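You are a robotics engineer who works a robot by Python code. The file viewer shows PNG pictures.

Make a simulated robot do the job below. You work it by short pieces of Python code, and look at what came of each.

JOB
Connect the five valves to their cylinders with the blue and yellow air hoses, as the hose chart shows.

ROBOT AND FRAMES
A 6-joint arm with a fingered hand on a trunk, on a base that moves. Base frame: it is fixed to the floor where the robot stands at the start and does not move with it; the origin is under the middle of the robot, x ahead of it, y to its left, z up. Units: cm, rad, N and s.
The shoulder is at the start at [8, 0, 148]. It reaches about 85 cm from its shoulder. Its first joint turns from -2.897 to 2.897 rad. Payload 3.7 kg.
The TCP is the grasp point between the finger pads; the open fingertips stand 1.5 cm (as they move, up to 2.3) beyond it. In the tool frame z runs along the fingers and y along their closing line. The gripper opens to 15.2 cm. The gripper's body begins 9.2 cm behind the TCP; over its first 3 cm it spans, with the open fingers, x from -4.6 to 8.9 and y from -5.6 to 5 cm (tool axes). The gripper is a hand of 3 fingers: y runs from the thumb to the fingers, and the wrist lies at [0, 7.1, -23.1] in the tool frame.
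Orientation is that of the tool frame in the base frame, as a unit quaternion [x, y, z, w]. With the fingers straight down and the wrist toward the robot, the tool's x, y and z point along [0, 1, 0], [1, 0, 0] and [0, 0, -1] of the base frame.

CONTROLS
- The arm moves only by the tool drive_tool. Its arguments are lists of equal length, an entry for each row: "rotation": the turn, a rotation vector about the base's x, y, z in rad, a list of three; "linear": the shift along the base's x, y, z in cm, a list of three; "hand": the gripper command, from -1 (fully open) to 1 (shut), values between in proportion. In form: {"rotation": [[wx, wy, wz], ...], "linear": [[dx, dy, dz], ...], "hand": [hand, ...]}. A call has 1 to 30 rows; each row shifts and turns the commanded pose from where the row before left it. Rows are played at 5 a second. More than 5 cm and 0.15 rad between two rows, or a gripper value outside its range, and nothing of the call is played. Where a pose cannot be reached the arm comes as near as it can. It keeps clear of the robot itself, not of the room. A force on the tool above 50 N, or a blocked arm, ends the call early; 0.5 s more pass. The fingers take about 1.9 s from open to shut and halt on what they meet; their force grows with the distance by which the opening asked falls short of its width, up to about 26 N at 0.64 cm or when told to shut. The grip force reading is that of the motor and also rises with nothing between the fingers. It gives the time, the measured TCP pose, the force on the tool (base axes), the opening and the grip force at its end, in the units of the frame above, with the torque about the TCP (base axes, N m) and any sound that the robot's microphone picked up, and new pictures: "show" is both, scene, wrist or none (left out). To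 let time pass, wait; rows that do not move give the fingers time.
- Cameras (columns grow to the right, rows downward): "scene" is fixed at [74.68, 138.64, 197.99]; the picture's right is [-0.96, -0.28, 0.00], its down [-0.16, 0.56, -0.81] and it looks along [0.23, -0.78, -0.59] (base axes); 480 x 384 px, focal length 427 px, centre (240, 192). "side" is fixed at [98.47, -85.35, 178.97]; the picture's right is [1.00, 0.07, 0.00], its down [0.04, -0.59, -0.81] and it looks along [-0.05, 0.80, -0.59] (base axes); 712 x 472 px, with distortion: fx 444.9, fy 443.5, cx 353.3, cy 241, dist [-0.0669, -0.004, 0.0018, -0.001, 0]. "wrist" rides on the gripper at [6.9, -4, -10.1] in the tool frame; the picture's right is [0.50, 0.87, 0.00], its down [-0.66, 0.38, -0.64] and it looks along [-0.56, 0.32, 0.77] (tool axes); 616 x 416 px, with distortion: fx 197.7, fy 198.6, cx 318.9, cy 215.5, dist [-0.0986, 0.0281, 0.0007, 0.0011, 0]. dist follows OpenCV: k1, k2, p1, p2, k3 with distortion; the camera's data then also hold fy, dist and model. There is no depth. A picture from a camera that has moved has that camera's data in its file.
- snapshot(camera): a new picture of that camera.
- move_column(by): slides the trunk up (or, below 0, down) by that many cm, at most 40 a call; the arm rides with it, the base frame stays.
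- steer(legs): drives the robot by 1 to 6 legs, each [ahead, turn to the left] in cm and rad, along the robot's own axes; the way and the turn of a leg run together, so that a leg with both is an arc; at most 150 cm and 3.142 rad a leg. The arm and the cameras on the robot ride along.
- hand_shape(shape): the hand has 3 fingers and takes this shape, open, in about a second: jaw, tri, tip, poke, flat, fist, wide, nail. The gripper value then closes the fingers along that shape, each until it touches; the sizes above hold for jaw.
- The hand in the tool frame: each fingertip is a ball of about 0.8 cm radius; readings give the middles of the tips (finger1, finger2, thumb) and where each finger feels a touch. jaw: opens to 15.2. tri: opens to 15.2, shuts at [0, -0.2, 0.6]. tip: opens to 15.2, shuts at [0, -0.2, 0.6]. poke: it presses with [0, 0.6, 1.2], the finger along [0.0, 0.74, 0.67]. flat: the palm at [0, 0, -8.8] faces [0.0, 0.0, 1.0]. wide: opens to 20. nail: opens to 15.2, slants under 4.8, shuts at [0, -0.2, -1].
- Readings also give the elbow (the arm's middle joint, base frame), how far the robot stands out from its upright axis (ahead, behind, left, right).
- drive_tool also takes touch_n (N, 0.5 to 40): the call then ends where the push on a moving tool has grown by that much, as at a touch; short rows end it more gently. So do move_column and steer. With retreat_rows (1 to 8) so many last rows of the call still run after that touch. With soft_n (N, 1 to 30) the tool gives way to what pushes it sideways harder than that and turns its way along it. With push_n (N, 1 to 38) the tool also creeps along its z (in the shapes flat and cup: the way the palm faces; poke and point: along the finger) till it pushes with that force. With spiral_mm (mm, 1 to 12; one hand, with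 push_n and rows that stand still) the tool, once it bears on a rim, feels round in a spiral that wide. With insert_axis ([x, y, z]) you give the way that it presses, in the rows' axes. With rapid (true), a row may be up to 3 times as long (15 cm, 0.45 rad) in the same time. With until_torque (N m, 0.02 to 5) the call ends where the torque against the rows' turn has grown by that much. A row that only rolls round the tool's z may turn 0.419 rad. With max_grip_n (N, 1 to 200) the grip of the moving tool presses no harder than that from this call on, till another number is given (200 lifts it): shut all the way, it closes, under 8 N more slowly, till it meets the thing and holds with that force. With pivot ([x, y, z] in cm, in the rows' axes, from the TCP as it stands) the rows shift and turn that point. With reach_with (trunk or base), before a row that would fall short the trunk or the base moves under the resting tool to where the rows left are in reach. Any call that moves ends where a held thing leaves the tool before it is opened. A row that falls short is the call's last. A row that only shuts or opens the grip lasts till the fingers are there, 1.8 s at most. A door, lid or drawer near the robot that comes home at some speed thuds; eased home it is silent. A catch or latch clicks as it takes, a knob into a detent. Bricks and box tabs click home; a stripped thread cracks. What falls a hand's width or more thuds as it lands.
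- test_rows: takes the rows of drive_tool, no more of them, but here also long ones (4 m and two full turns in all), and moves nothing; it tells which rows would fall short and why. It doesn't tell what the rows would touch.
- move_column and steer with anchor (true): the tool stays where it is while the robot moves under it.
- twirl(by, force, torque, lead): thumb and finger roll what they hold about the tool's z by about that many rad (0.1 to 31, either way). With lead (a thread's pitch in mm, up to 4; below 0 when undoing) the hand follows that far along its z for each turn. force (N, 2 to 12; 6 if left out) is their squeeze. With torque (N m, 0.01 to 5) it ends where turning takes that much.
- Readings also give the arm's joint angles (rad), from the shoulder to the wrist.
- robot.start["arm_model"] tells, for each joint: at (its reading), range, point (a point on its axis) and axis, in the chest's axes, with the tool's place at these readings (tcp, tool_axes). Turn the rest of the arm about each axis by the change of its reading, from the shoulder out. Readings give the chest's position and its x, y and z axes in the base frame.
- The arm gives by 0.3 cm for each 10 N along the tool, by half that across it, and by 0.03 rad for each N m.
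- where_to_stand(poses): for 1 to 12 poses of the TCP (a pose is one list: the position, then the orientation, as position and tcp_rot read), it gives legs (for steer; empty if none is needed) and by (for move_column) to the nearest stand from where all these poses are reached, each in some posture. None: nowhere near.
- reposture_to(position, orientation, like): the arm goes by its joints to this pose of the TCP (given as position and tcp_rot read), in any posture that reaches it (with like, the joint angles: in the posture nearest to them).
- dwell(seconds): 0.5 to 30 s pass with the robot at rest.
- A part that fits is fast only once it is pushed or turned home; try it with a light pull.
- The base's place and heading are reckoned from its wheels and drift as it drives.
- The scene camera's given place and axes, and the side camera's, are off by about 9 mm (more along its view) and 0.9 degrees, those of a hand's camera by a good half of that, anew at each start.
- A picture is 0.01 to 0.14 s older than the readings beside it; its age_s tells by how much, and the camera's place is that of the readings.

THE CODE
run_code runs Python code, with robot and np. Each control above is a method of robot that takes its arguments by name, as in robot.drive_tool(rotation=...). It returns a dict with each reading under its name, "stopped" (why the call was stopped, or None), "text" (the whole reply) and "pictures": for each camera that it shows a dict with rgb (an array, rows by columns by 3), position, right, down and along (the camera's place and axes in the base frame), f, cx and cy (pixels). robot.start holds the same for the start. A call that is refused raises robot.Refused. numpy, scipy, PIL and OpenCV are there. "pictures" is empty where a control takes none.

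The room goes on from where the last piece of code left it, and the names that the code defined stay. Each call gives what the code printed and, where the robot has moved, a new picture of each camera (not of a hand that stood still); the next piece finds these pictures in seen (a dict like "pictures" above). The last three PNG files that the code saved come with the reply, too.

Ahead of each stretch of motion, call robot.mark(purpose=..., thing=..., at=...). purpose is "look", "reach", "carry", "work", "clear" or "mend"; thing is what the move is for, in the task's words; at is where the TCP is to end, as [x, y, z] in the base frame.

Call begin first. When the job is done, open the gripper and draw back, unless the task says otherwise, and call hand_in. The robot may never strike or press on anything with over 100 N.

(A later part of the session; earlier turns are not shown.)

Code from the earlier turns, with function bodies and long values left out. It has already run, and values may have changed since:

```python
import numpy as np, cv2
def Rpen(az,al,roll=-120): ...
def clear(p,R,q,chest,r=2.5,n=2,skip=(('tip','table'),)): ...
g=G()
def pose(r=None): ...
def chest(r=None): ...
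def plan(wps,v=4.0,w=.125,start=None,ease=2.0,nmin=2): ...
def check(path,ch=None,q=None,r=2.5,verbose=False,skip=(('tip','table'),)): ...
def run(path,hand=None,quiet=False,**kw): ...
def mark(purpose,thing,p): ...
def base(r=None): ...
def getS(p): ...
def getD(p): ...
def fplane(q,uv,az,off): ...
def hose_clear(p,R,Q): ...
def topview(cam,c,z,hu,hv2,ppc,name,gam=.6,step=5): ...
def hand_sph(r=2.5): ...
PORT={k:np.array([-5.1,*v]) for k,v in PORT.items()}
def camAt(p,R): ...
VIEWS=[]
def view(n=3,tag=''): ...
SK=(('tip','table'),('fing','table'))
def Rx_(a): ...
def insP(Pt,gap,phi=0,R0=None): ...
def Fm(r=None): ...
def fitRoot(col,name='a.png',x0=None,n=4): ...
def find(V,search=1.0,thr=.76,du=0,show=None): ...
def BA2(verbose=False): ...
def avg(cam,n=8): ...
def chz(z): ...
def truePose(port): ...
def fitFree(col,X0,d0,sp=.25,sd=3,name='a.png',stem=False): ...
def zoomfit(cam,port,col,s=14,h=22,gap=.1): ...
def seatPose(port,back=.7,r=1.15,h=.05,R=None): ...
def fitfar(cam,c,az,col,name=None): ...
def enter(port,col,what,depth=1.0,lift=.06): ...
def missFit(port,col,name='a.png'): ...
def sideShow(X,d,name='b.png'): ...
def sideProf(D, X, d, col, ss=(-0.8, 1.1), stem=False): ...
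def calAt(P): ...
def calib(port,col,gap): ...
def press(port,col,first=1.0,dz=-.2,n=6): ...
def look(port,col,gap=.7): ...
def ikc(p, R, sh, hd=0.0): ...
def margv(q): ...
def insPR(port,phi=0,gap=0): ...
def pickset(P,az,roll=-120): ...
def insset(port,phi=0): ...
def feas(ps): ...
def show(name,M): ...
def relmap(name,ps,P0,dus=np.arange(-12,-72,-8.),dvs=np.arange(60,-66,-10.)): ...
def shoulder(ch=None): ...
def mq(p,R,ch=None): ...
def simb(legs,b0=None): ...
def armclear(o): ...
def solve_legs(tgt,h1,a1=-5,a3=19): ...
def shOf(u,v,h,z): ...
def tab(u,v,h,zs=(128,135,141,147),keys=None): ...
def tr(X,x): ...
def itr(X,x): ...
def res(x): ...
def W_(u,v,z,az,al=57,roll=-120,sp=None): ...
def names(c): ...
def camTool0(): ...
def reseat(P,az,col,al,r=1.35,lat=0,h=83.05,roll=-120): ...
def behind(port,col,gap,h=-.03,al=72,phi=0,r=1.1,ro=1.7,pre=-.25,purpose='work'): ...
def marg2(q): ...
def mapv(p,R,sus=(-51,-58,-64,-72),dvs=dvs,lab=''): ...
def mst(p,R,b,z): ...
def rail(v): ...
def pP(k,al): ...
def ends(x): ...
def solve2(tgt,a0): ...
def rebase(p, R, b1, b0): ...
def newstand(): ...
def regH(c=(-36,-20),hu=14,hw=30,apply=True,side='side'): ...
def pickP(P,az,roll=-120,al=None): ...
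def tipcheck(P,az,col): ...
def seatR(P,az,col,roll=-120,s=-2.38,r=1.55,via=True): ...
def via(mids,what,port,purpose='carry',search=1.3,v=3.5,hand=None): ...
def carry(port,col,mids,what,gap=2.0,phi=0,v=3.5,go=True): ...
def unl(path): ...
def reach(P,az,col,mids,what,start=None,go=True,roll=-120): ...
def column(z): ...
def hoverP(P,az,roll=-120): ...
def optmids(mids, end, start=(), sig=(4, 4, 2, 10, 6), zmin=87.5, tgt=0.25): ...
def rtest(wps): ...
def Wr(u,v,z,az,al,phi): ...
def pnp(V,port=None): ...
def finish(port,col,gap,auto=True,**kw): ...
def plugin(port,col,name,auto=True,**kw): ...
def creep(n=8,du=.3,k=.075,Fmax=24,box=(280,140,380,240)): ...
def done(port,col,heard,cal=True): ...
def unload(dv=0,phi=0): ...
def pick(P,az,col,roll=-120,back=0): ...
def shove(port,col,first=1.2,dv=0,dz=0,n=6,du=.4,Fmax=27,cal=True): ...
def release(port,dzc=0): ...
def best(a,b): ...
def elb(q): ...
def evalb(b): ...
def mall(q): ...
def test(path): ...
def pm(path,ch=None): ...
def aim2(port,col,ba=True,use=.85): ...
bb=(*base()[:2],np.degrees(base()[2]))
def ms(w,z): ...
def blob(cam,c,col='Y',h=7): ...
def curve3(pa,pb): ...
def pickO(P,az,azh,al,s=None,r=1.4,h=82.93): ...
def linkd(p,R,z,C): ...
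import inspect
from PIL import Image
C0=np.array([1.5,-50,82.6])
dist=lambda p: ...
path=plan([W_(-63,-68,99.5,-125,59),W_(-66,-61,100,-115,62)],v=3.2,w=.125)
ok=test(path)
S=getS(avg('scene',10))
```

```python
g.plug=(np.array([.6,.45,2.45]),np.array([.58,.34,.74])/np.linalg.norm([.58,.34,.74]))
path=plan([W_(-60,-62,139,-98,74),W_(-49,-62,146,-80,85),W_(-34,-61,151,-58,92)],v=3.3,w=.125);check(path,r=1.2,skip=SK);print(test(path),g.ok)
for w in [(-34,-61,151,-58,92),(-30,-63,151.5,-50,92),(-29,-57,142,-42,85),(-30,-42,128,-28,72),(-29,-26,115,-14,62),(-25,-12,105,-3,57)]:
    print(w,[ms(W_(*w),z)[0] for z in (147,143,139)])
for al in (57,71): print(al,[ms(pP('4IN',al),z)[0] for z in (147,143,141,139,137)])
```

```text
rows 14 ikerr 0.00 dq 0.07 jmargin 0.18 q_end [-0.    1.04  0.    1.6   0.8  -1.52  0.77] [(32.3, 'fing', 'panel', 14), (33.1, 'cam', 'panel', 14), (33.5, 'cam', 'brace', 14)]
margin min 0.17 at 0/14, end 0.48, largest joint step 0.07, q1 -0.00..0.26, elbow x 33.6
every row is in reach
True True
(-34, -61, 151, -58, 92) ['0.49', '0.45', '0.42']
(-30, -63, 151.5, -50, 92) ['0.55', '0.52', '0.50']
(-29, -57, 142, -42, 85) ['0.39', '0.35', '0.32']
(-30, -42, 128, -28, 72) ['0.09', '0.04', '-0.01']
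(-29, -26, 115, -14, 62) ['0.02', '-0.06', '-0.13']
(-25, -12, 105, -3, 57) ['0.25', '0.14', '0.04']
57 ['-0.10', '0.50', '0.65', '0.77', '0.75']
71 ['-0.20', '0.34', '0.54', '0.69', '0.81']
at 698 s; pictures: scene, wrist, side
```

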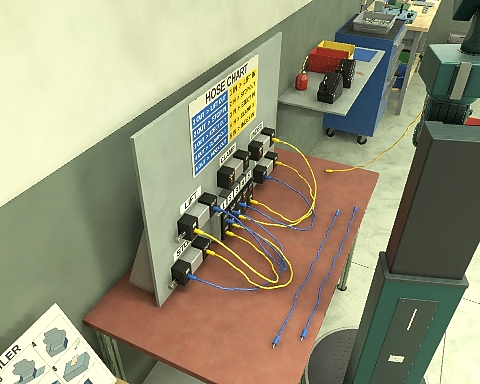

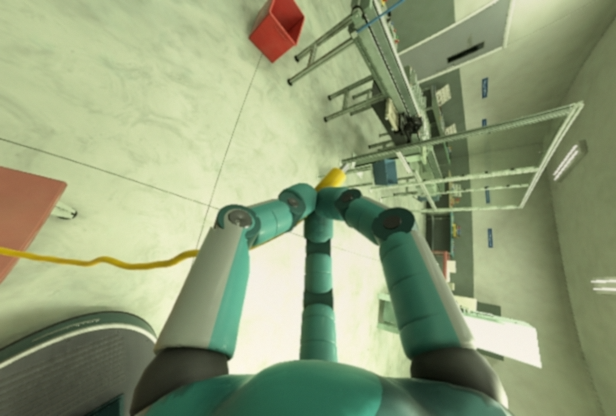

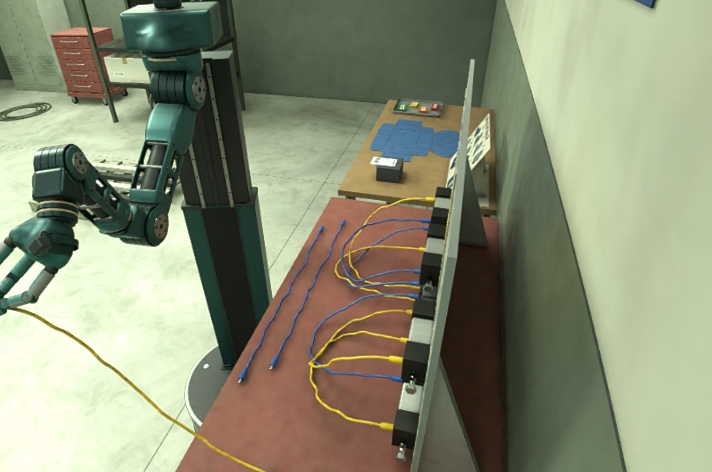

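```python
path=plan([W_(-60,-62,139,-98,74),W_(-48,-62,146,-78,85),W_(-31,-62.5,151.5,-52,92)],v=3.2,w=.125);check(path,r=1.2,skip=SK);ok=test(path);assert ok and g.ok
mark('carry','yellow air hose for valve 4 IN',[-31,-62.5,151.5]);run(path);print(Fm().round(1),g.r['fingertips'])
S=getS(avg('scene',10));Image.fromarray(S['rgb'].astype(np.uint8)[60:220,230:430]).resize((1200,960),Image.BICUBIC).save('b.png')
D=getD(avg('side',8));Image.fromarray(D['rgb'].astype(np.uint8)).resize((1424,944)).save('a.png')
```

```text
rows 15 ikerr 0.00 dq 0.11 jmargin 0.18 q_end [-0.01  1.12  0.    1.39  0.89 -1.48  0.63] [(30.3, 'fing', 'panel', 15), (31.6, 'cam', 'panel', 15), (31.8, 'tip', 'panel', 15)]
margin min 0.17 at 0/15, end 0.52, largest joint step 0.11, q1 -0.01..0.26, elbow x 33.6
every row is in reach
t 701.7 stop None p [-31.   -62.65 151.47] F [ 0.1   0.53 -0.6 ] w 0.0 gf 4.6 {"joints allow a turn about the tool's z of": [2.094, -3.84], 'stops so far': 1}
   off target [ 0.   -0.15 -0.03] ang 0.003
[ 0.1  0.5 -0.6] [[0.53, 0.29, 0.49], [-0.79, 0.44, 0.87], [0.0, -1.06, 0.69]]
at 703 s; pictures: scene, wrist, side, b.png, a.png
```

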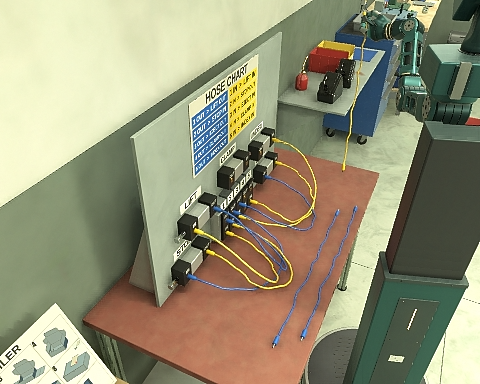

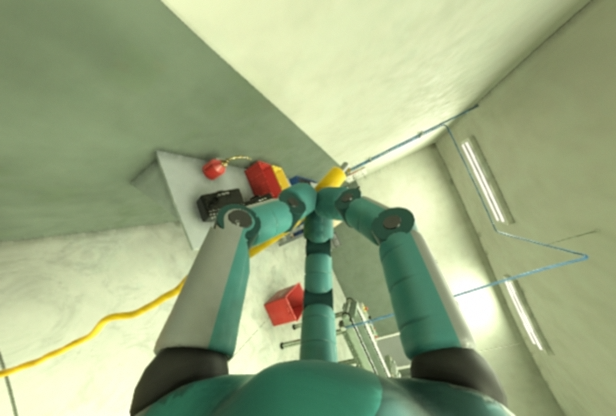

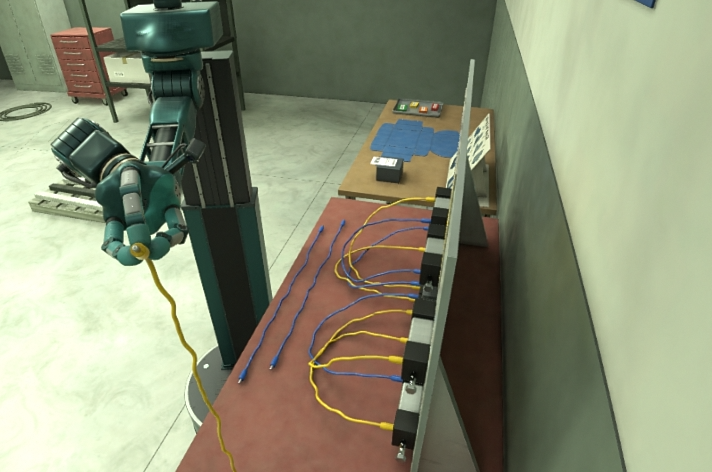

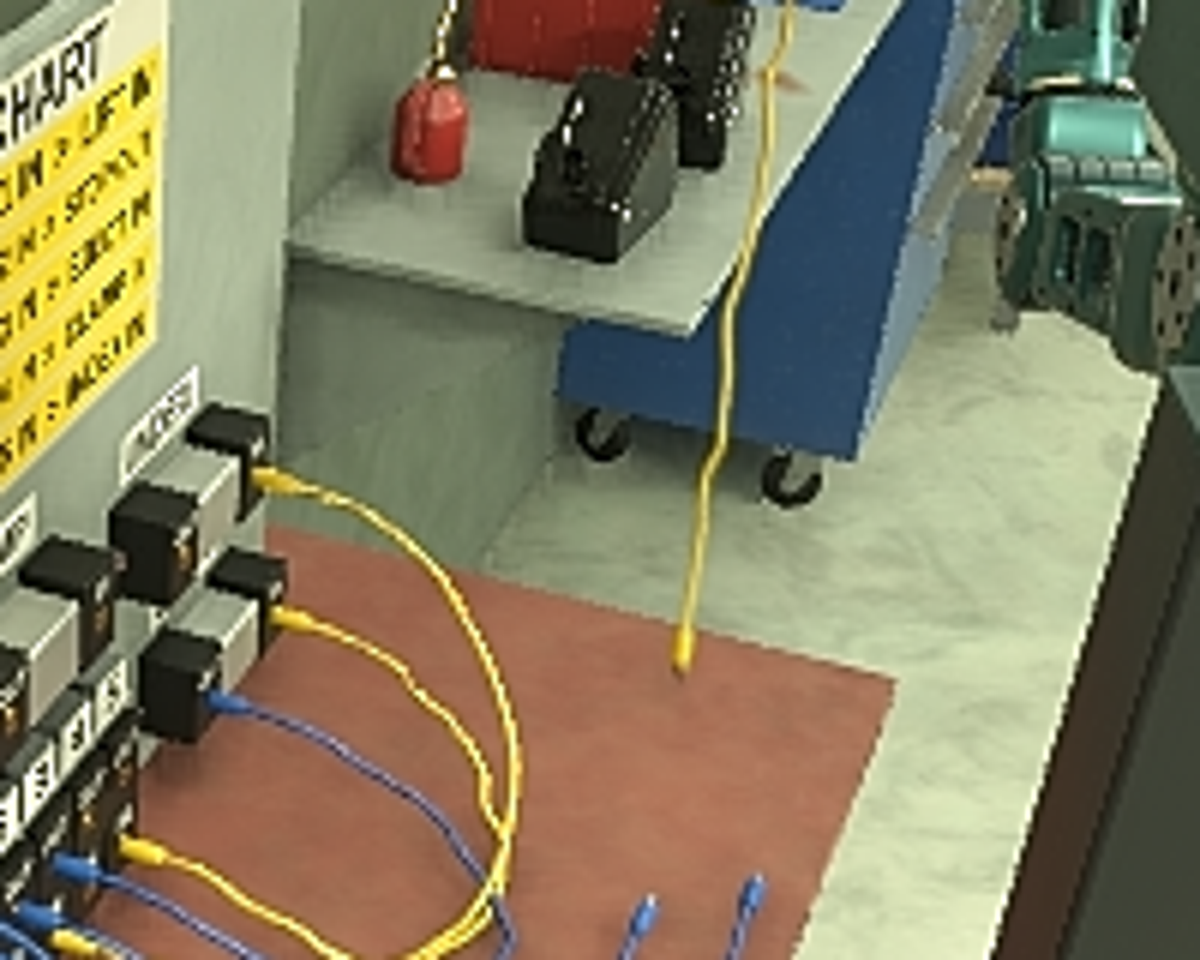

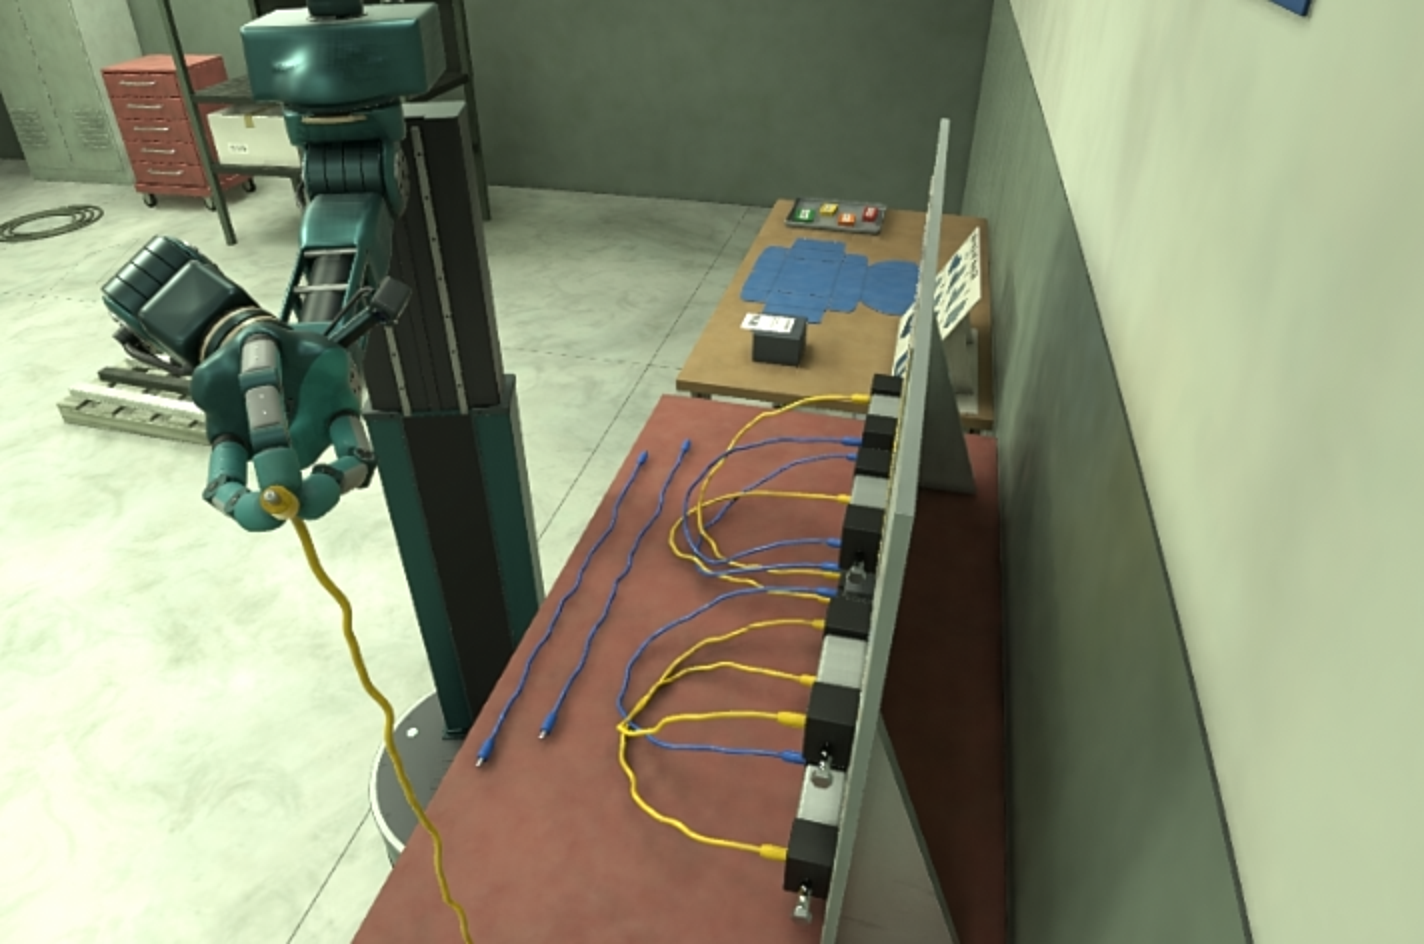

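```python
b=blob(S,(343.5,168),'Y',4);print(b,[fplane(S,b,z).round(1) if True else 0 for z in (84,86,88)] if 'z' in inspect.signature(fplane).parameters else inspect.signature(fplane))
for p in [(-29,-57,142),(-29,-42,128),(-28,-26,115),(-24,-12,105)]:
    for az in (-45,-30,-15,0):
        print(p,az,[(al,ms(W_(*p,az,al),147)[0]) for al in (50,57,65,73,82)])
print(ms(W_(-29,-26,115,-14,62),147))
topview(D,(-28,-22),82.5,24,36,16,'a.png');
```

```text
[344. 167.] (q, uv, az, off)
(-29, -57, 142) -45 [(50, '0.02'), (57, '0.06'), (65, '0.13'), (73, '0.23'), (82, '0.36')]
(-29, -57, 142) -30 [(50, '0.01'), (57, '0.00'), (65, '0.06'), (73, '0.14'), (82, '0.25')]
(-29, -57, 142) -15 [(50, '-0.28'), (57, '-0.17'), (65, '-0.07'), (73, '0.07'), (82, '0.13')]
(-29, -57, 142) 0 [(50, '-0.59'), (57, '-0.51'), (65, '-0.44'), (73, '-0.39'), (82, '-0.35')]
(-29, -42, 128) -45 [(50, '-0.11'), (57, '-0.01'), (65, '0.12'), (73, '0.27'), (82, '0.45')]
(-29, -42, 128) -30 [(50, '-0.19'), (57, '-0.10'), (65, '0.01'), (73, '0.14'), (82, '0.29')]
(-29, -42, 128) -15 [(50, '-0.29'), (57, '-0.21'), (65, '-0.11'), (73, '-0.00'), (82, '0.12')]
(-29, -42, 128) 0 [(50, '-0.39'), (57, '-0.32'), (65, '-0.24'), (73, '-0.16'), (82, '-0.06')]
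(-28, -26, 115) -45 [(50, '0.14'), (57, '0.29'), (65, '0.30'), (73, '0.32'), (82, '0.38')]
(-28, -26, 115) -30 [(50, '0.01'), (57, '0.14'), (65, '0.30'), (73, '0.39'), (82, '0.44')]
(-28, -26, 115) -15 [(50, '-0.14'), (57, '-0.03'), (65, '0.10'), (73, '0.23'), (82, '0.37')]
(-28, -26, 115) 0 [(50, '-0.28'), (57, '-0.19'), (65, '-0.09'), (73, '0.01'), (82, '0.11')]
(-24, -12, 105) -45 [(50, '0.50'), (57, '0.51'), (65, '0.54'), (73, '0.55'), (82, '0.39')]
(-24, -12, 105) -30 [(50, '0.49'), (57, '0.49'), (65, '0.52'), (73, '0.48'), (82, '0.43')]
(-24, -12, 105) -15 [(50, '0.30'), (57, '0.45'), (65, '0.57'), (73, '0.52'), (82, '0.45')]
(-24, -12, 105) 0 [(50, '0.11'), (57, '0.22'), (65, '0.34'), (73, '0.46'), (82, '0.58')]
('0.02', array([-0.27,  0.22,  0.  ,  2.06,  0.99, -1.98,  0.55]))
at 703 s; pictures: a.png
```

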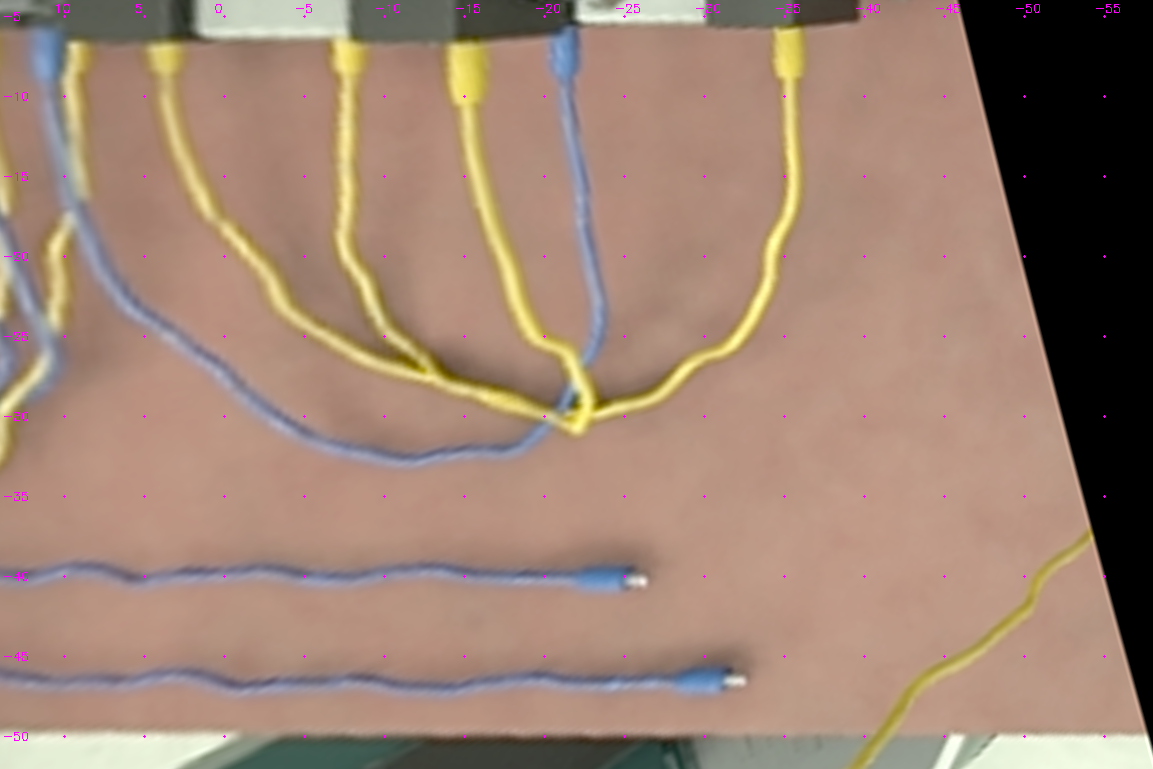

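```python
mids=[W_(-30,-57.5,142,-48,85),W_(-30,-42.5,128,-43,77),W_(-29.5,-26,115,-32,68),W_(-24.5,-11.5,105.5,-12,60)]
path=plan(mids,v=3.4,w=.125);check(path,r=1.2,skip=SK);ok=test(path);assert ok and g.ok
mark('carry','yellow air hose for valve 4 IN',insP(PORT['4IN'],2)[0]);run(path);column(138.8)
view(4,'via');V=VIEWS[-1];find(V,1.3,.78);e,r_=pnp(V);print(list(V['obs']),r_.round(1),e[3:].round(2))
if len(V['obs'])>=3: BA2();print(base(),pose()[0])
fitRoot('Y');print(g.plug,g.rms,g.r['fingertips'])
S=getS(avg('scene',10));Image.fromarray(S['rgb'].astype(np.uint8)[120:280,210:410]).resize((1200,960),Image.BICUBIC).save('b.png')
```

```text
rows 23 ikerr 0.01 dq 0.09 jmargin 0.31 q_end [-0.72 -0.06  0.    2.05  0.75 -1.56  0.58] [(17.3, 'tip', 'CLAMP', 23), (18.2, 'tip', 'valves', 23), (18.3, 'fing', 'CLAMP', 23)]
margin min 0.30 at 11/23, end 0.44, largest joint step 0.09, q1 -0.72..-0.01, elbow x 8.8
every row is in reach
t 708.0 stop None p [-24.84 -11.49 105.5 ] F [-0.49 -0.1  -0.6 ] w 0.0 gf 4.8 {"joints allow a turn about the tool's z of": [1.92, -3.84], 'stops so far': 1}
   off target [-0.34  0.01 -0.  ] ang 0.004
chest [-69.8   7.2 139. ] [-24.79 -11.48  97.67] None
['4IN', '4OUT', '5OUT', 'INDEX OUT'] [0.1 0.  0.1 0. ] [ 0.02 -0.07 -0.01]
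[-69.78   7.27  -1.24] [-24.77 -11.46  97.67]
root: ahead 0.74 lat -0.08 up 0.00 yaw -1.8 pitch 6.2 rms 0.14 [51, 17, 0] tip [2.11 1.38 4.59]
(array([0.72, 0.48, 2.56]), array([0.53, 0.34, 0.77])) 0.14381658921157736 [[0.53, 0.29, 0.49], [-0.79, 0.44, 0.87], [0.0, -1.06, 0.69]]
at 710 s; pictures: scene, wrist, side, a.png, b.png
```

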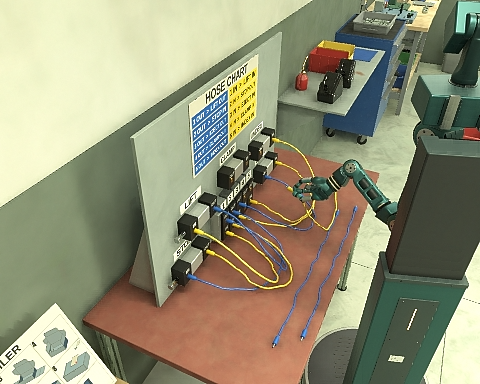

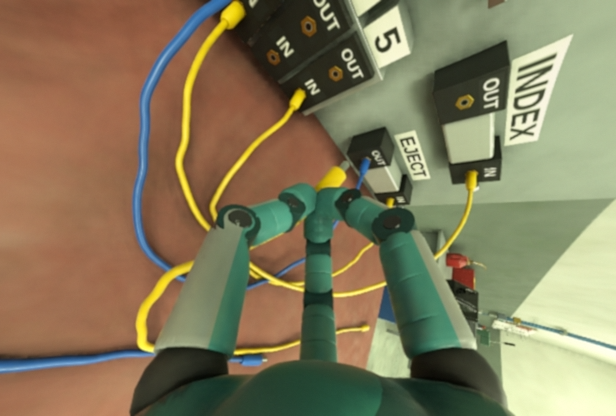

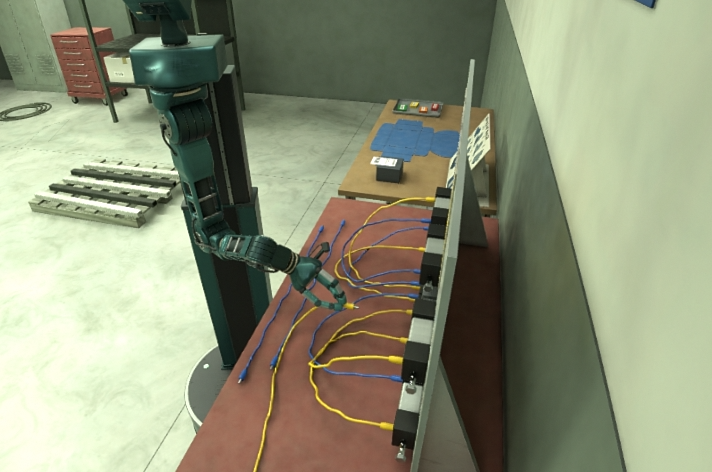

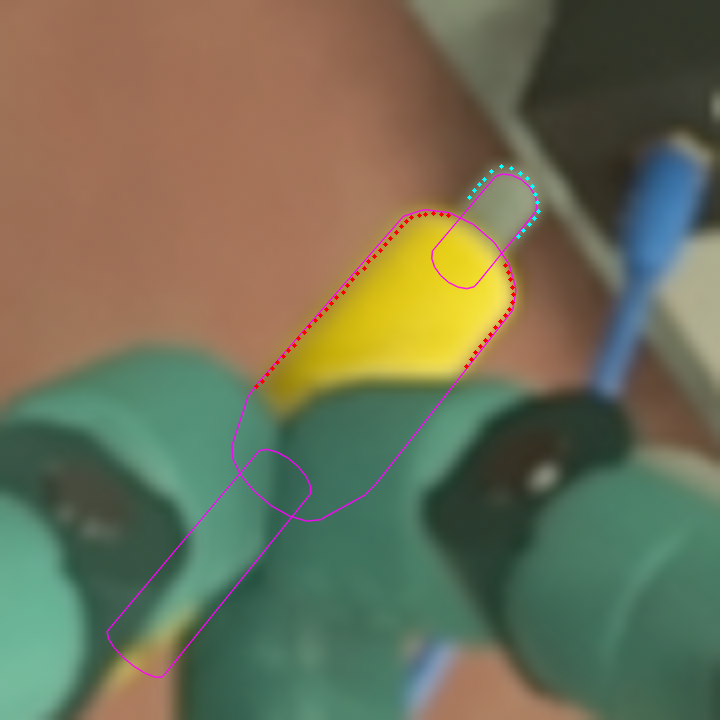

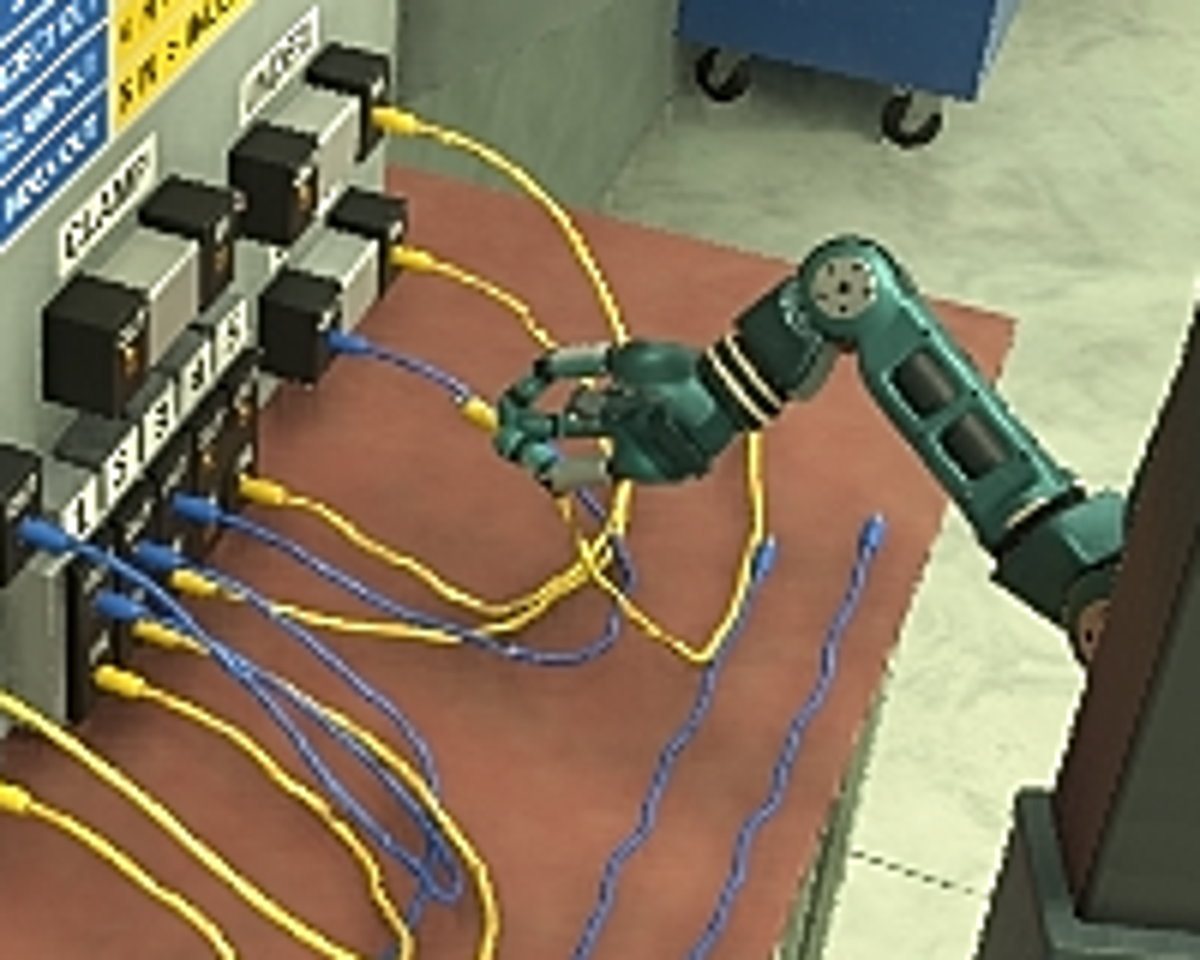

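```python
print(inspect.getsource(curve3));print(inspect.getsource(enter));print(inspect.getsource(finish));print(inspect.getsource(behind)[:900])
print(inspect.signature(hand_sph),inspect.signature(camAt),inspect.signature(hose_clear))
for phi in (0,10,20):
    p,R=insP(PORT['4IN'],2,phi);c=p+R@np.array([6.9,-4,-10.1]);t=PORT['4IN'];k=[(c+(t-c)*s).round(1) for s in (0,.3,.5,.7)];print(phi,p.round(1),k,mq(p,R))
```

```text
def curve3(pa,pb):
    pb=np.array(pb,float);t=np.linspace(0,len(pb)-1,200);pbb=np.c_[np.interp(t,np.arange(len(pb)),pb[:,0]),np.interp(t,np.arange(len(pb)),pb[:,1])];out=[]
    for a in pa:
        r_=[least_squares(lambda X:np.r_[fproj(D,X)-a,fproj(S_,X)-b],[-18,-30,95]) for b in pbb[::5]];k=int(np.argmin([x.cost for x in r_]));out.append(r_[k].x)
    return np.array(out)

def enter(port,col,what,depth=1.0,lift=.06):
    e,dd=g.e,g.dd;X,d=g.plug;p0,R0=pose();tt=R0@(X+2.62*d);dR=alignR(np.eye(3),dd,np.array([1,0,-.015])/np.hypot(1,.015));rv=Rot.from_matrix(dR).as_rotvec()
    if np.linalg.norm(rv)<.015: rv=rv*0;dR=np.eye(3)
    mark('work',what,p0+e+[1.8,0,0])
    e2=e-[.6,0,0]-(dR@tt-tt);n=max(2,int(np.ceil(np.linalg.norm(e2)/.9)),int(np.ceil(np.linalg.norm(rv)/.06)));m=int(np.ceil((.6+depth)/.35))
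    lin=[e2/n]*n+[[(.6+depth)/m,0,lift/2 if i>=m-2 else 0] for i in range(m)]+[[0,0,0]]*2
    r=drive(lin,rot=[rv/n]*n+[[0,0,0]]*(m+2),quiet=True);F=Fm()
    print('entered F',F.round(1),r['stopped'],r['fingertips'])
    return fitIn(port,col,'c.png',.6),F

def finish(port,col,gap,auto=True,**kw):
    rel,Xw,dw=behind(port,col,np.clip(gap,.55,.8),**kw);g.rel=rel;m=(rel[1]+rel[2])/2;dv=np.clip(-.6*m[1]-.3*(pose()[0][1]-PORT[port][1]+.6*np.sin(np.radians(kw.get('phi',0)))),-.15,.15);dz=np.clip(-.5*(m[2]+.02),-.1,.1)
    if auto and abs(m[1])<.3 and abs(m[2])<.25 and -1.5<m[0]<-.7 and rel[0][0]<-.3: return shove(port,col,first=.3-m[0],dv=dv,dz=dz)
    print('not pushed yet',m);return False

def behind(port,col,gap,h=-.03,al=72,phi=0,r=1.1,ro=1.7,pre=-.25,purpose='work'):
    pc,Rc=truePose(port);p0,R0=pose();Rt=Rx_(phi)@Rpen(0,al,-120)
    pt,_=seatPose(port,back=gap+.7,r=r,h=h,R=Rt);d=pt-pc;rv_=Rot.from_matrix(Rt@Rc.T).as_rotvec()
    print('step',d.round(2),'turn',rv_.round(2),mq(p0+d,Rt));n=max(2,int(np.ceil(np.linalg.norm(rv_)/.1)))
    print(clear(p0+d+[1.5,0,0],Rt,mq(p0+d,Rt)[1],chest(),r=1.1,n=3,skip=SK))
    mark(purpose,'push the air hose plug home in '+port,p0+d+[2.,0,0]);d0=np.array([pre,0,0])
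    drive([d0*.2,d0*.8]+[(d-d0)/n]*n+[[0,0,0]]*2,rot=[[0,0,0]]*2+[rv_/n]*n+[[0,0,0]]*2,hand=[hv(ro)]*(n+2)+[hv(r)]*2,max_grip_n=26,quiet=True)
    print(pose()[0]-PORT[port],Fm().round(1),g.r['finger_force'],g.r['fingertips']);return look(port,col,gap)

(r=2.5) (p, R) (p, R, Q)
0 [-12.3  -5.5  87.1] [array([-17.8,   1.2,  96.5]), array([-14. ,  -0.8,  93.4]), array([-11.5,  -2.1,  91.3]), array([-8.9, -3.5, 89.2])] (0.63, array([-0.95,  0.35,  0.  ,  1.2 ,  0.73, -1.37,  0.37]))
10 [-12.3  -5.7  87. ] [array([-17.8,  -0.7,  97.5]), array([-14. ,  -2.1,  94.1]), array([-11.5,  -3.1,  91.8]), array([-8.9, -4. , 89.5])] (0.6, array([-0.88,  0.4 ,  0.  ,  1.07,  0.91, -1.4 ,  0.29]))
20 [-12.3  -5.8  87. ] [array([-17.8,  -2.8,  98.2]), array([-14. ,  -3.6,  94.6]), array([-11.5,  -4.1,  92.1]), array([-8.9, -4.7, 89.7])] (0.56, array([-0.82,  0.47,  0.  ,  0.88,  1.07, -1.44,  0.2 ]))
at 710 s; pictures: none, as the robot has not moved
```

```python
for phi in (0,12,20):
    p,R=seatPose('4IN',1,1.1,0,Rx_(phi)@Rpen(0,71,-120));m,q=mq(p,R);print(phi,m,clear(p,R,q,chest(),r=1.1,n=4,skip=SK),(p+R@np.array([6.9,-4,-10.1])).round(1))
carry('4IN','Y',[W_(-18,-7,92,-3,57)],'yellow air hose for valve 4 IN',phi=12,v=3)
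```

```text
0 0.7 [(2.9, 'tip', 'valves'), (4.3, 'palm', 'table'), (4.3, 'fing', 'valves'), (7.9, 'flange', 'table')] [-18.2   1.4  93.8]
12 0.54 [(2.9, 'tip', 'valves'), (4.2, 'palm', 'table'), (4.3, 'fing', 'valves'), (7.3, 'flange', 'table')] [-18.2  -0.3  95.1]
20 0.37 [(2.9, 'tip', 'valves'), (4.0, 'palm', 'table'), (4.3, 'fing', 'valves'), (6.7, 'flange', 'table')] [-18.2  -1.6  95.7]
rows 9 ikerr 0.01 dq 0.23 jmargin 0.46 q_end [-0.86  0.41  0.    1.04  0.94 -1.41  0.28] [(5.0, 'tip', 'valves', 9), (5.6, 'fing', 'valves', 9), (8.0, 'palm', 'table', 9)]
margin min 0.44 at 0/9, end 0.59, largest joint step 0.23, q1 -0.88..-0.72, elbow x 9.3
every row is in reach
t 712.6 stop None p [-12.22  -5.62  86.98] F [-0.02 -0.41  0.5 ] w 0.0 gf 5.5 {"joints allow a turn about the tool's z of": [2.269, -3.491], 'stops so far': 1}
   off target [ 0.06  0.08 -0.05] ang 0.005
[[0.53, 0.29, 0.49], [-0.79, 0.44, 0.87], [0.06, -0.99, 0.76]]
root: ahead 0.67 lat -0.07 up -0.11 yaw -1.3 pitch 9.1 rms 0.09 [51, 19, 0] tip [2.17 1.39 4.5 ]
['4IN', '5OUT'] [0.  0.1] shift [ 0.15  0.04 -0.01] tip [-7.17 -5.58 86.12] dir [ 1.   -0.    0.05] to hole [ 2.07  0.09 -0.02]
side: body -0.23 (100) stem -0.23 (183) cal -0.03 -> -0.22 True
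=> e [1.9  0.16 0.16] dir [ 1.   -0.01  0.02]
at 713 s; pictures: scene, wrist, side, a.png, b.png
```

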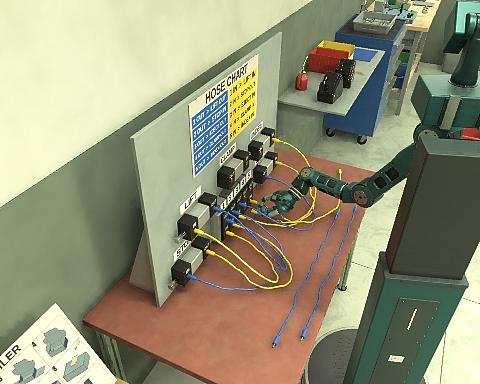

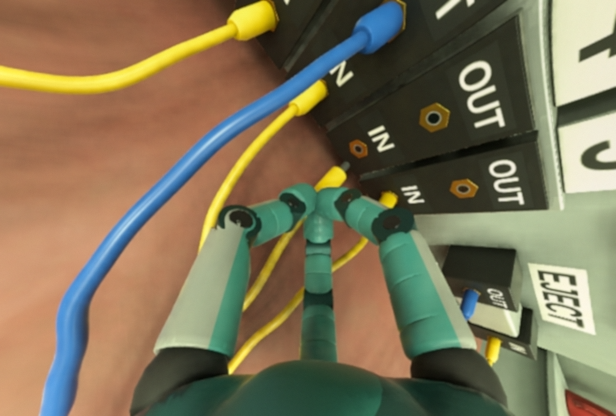

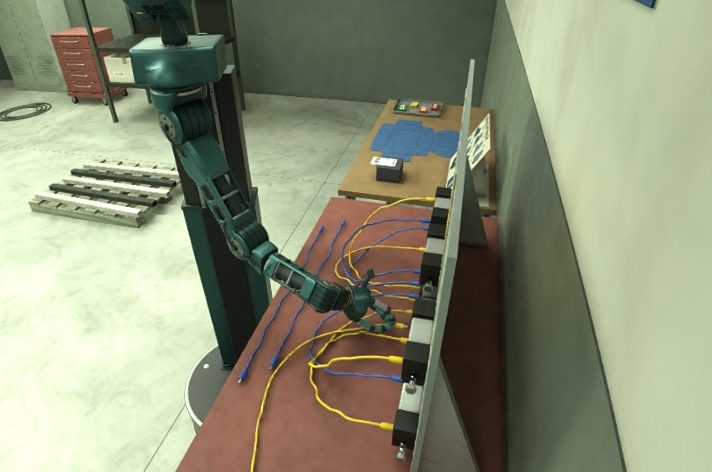

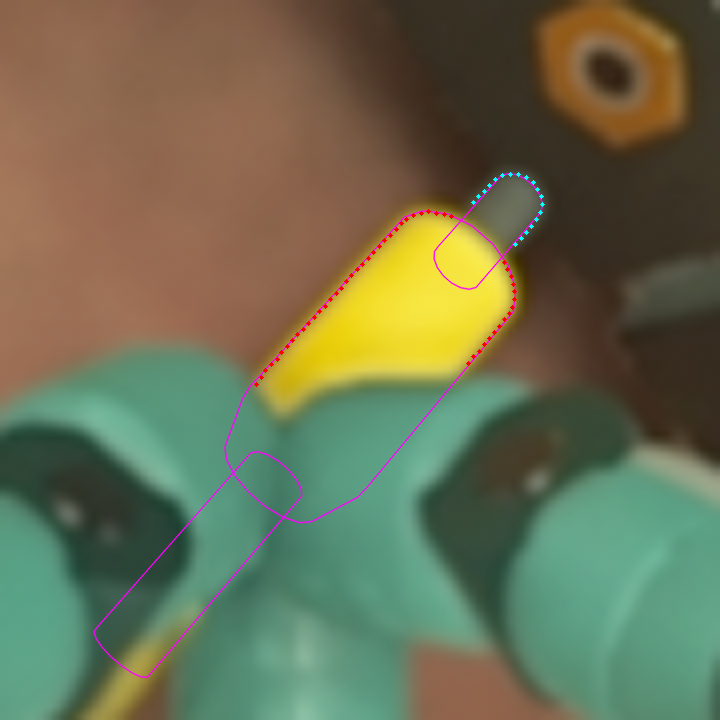

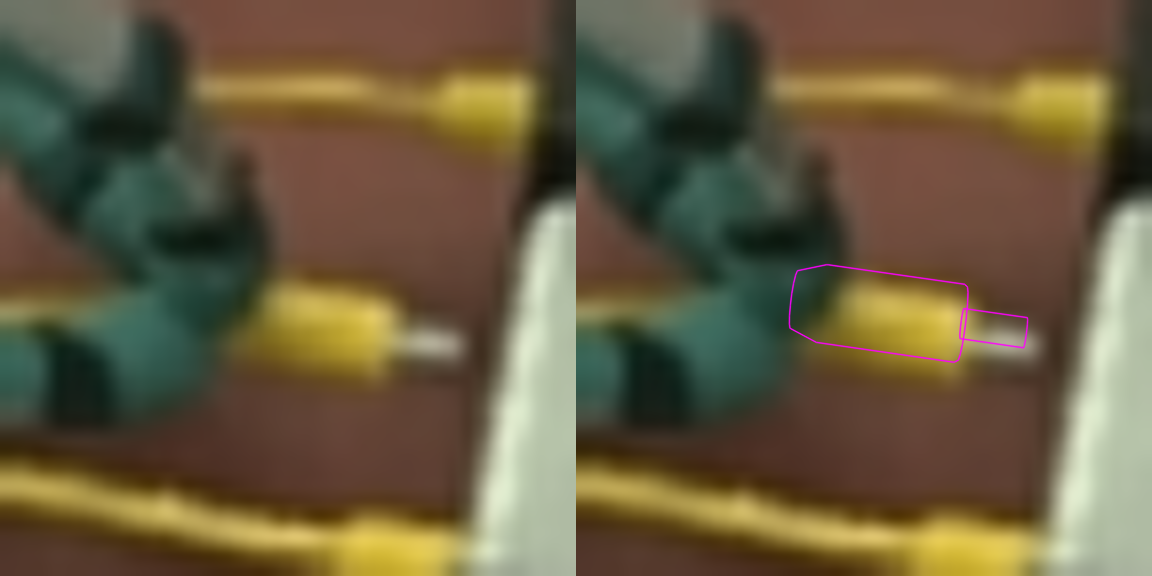

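```python
plugin('4IN','Y','yellow air hose',al=71,phi=12)
```

```text
entered F [-4.5  0.1 -0.3] None [[0.46, 0.2, 0.46], [-0.87, 0.42, 0.7], [0.0, -0.92, 0.66]]
front gap 0.60 [-0.18  0.02] [0.7 0.3] 1
step [-0.5   0.23 -0.73] turn [ 0.01 -0.38 -0.11] (0.55, array([-0.89,  0.36,  0.  ,  0.85,  1.25, -1.06, -0.19]))
[(1.6, 'tip', 'valves'), (3.0, 'fing', 'valves'), (4.0, 'palm', 'table')]
[-4.88  0.    0.53] [-1.   0.1  0.4] 3.1 [[0.59, 0.22, 0.29], [-0.93, 0.55, 0.71], [-0.08, -1.13, 0.59]]
free fit [-0.   -0.03  0.11] [0.3 0.2]
tips rel. rear [[-1.09, 0.05, 1.11], [-1.07, -0.72, -0.31], [-1.22, 1.13, 0.02]] dir [1.   0.   0.01] rear-port [-3.6  -0.06  0.09] side 0.00 (98) cal -0.03
[-9.26 -5.44 86.59] [-12.8   0.8   1.4] 4.9 [[0.49, 0.29, 0.34], [-0.93, 0.55, 0.71], [-0.08, -1.13, 0.59]] [True, False, False] snap None
front gap -0.02 [-0.26  0.04] [0.1 0.4] 2
side offset in hole -0.02 (78), predicted -0.03
LATCHED 4IN 15 ['1IN', '1OUT', '2IN', '2OUT', '3IN', '3OUT', '4IN', '5IN', 'EJECT IN', 'EJECT OUT', 'INDEX IN', 'LIFT IN', 'LIFT OUT', 'STOP IN', 'STOP OUT']
at 721 s; pictures: scene, wrist, side, a.png, c.png, b.png
```

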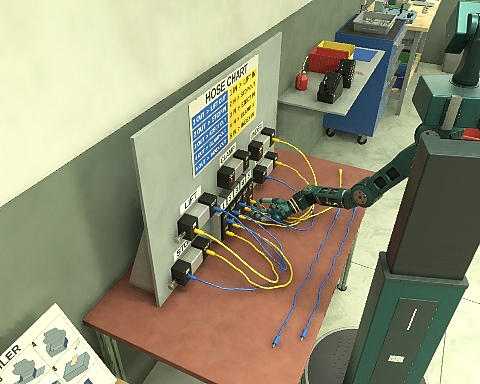

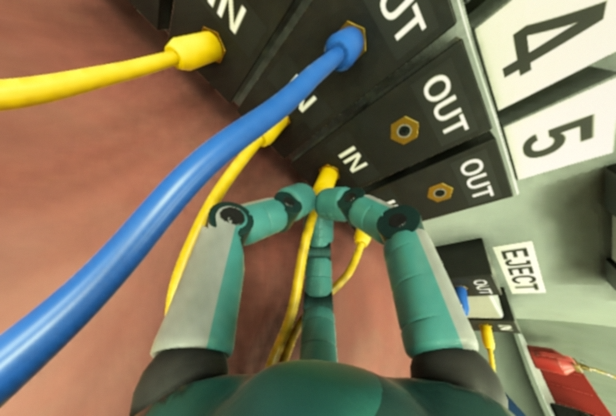

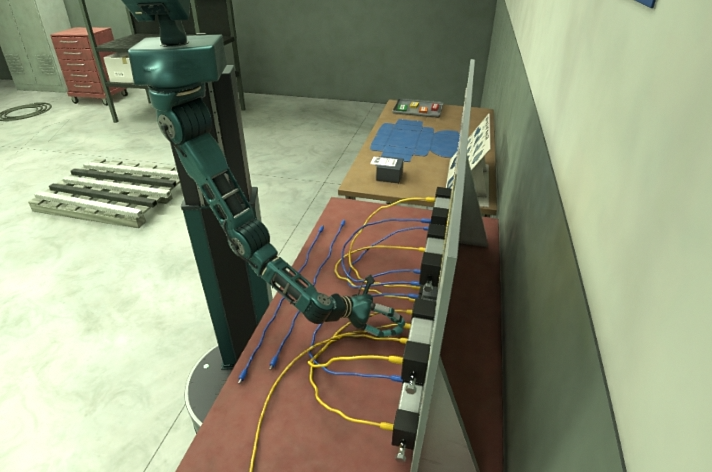

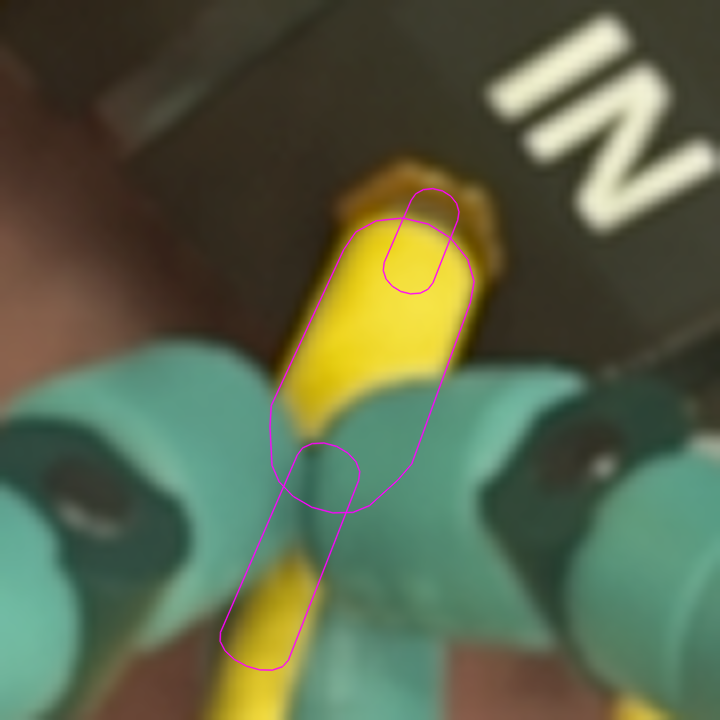

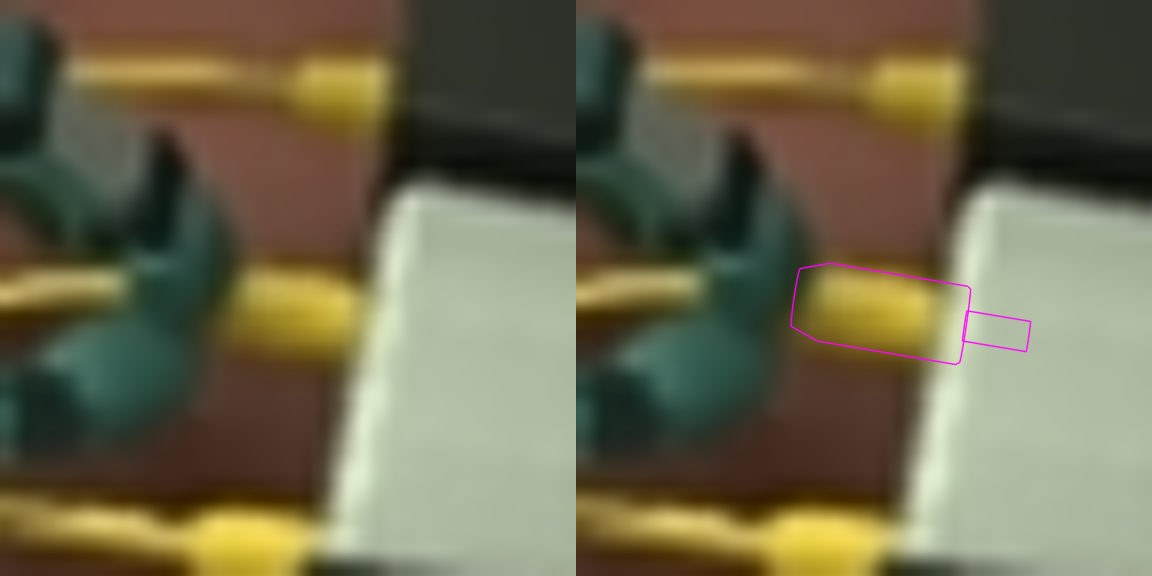

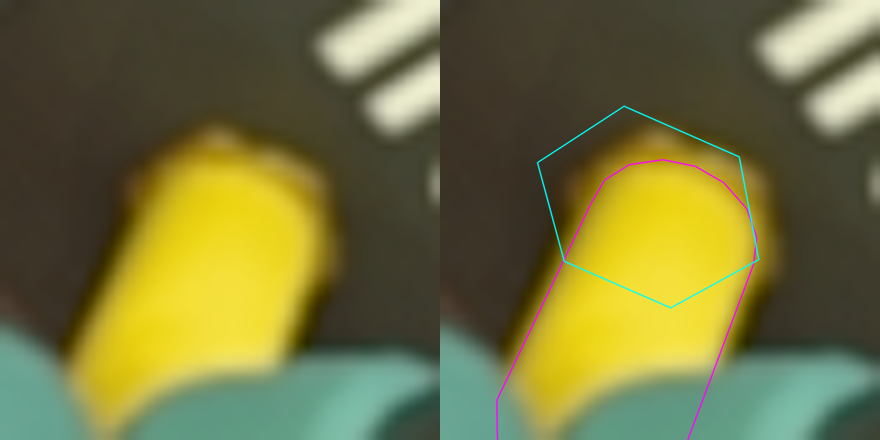

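```python
D=getD(avg('side',12));P,az=fitfar(D,[-40,-24.3],-90,'B');topview(D,(-35,-28),82.5,16,30,20,'a.png')
g.al=51;g.hb=3.6
for z in (139,141,143,145,147):
    pp,RR=pickP(P,az);ph,Rh=hoverP(P,az);q=ikc(pp,RR,shOf(*bb,z),np.radians(bb[2]));print(z,ms((pp,RR),z),ms((ph,Rh),z)[0],np.round(elb(q),1),ms(pP('INDEX OUT',71),z)[0],ms(insP(PORT['INDEX OUT'],2),z)[0])
```

```text
far fit [-40.22 -23.59] az -90
139 ('0.44', array([-1.  , -0.23,  0.  ,  1.79, -0.34, -0.87,  2.24])) 0.46 [ 5.7 -3.6] 0.41 0.03
141 ('0.46', array([-1.  , -0.22,  0.  ,  1.7 , -0.36, -0.8 ,  2.28])) 0.44 [ 5.9 -3.3] 0.45 0.08
143 ('0.48', array([-1.  , -0.2 ,  0.  ,  1.61, -0.39, -0.73,  2.32])) 0.41 [ 6.1 -2.9] 0.49 0.12
145 ('0.45', array([-1.  , -0.18,  0.  ,  1.51, -0.43, -0.66,  2.36])) 0.38 [ 6.5 -2.3] 0.53 0.17
147 ('0.40', array([-1.  , -0.16,  0.  ,  1.4 , -0.48, -0.59,  2.42])) 0.34 [ 7.  -1.6] 0.58 0.22
at 721 s; pictures: a.png
```

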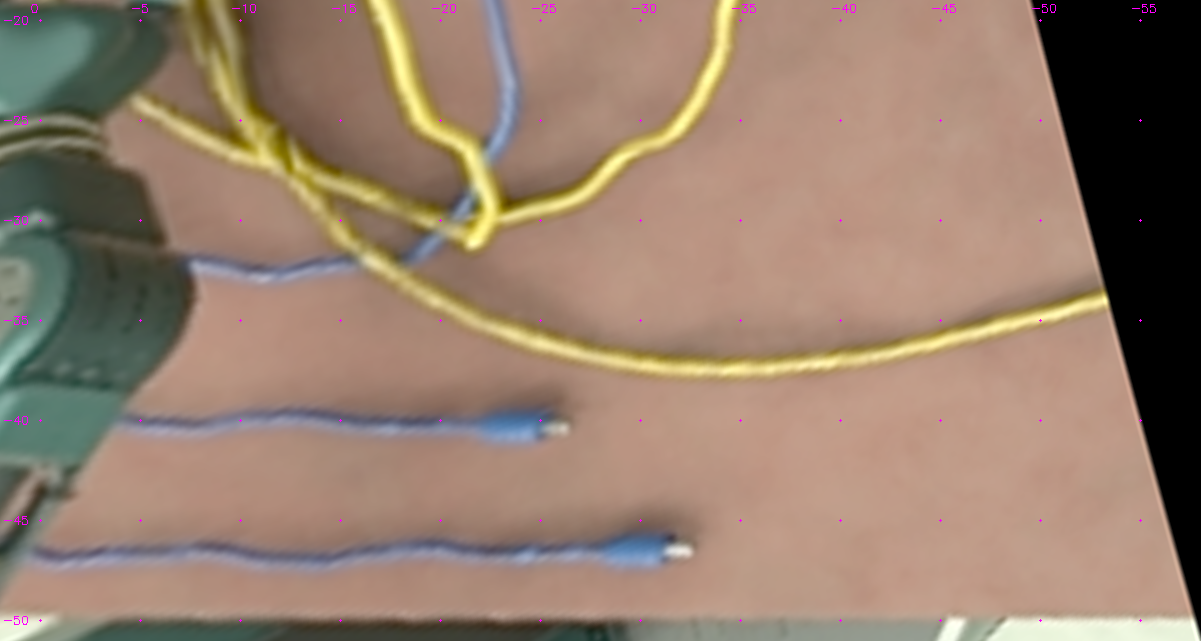

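```python
P1,az1=reach(P,az,'B',[W_(-19,-10,96,-14,58),W_(-32,-14.5,95,-55,53)],'blue air hose for INDEX OUT',start=unload(-1.2,8));print(P1,az1)
```

```text
rows 18 ikerr 0.01 dq 0.29 jmargin 0.38 q_end [-1.13 -0.25  0.    1.92 -0.4  -1.02  2.34] [(2.0, 'tip', 'valves', 0), (3.5, 'fing', 'valves', 0), (4.0, 'palm', 'table', 0)]
margin min 0.37 at 12/18, end 0.46, largest joint step 0.30, q1 -1.13..-0.86, elbow x 5.5
every row is in reach
pick margin 0.53 [-1.   -0.23  0.    1.79 -0.34 -0.88  2.24] [(5.0, 'palm', 'table'), (10.2, 'cam', 'table')]
t 724.6 stop None p [-40.42 -18.76  87.03] F [1.12 0.53 0.1 ] w 1.75 gf 0.1 {"joints allow a turn about the tool's z of": [0.349, -1.396], 'stops so far': 1}
   off target [ 0.55 -0.29  0.22] ang 0.010
fit3 [-40.08 -23.65  82.7 ] az -91.0 rms 0.20 [75, 14, 1]
[-40.08 -23.65  82.7 ] -91.03545304036314
at 725 s; pictures: scene, wrist, side, a.png
```

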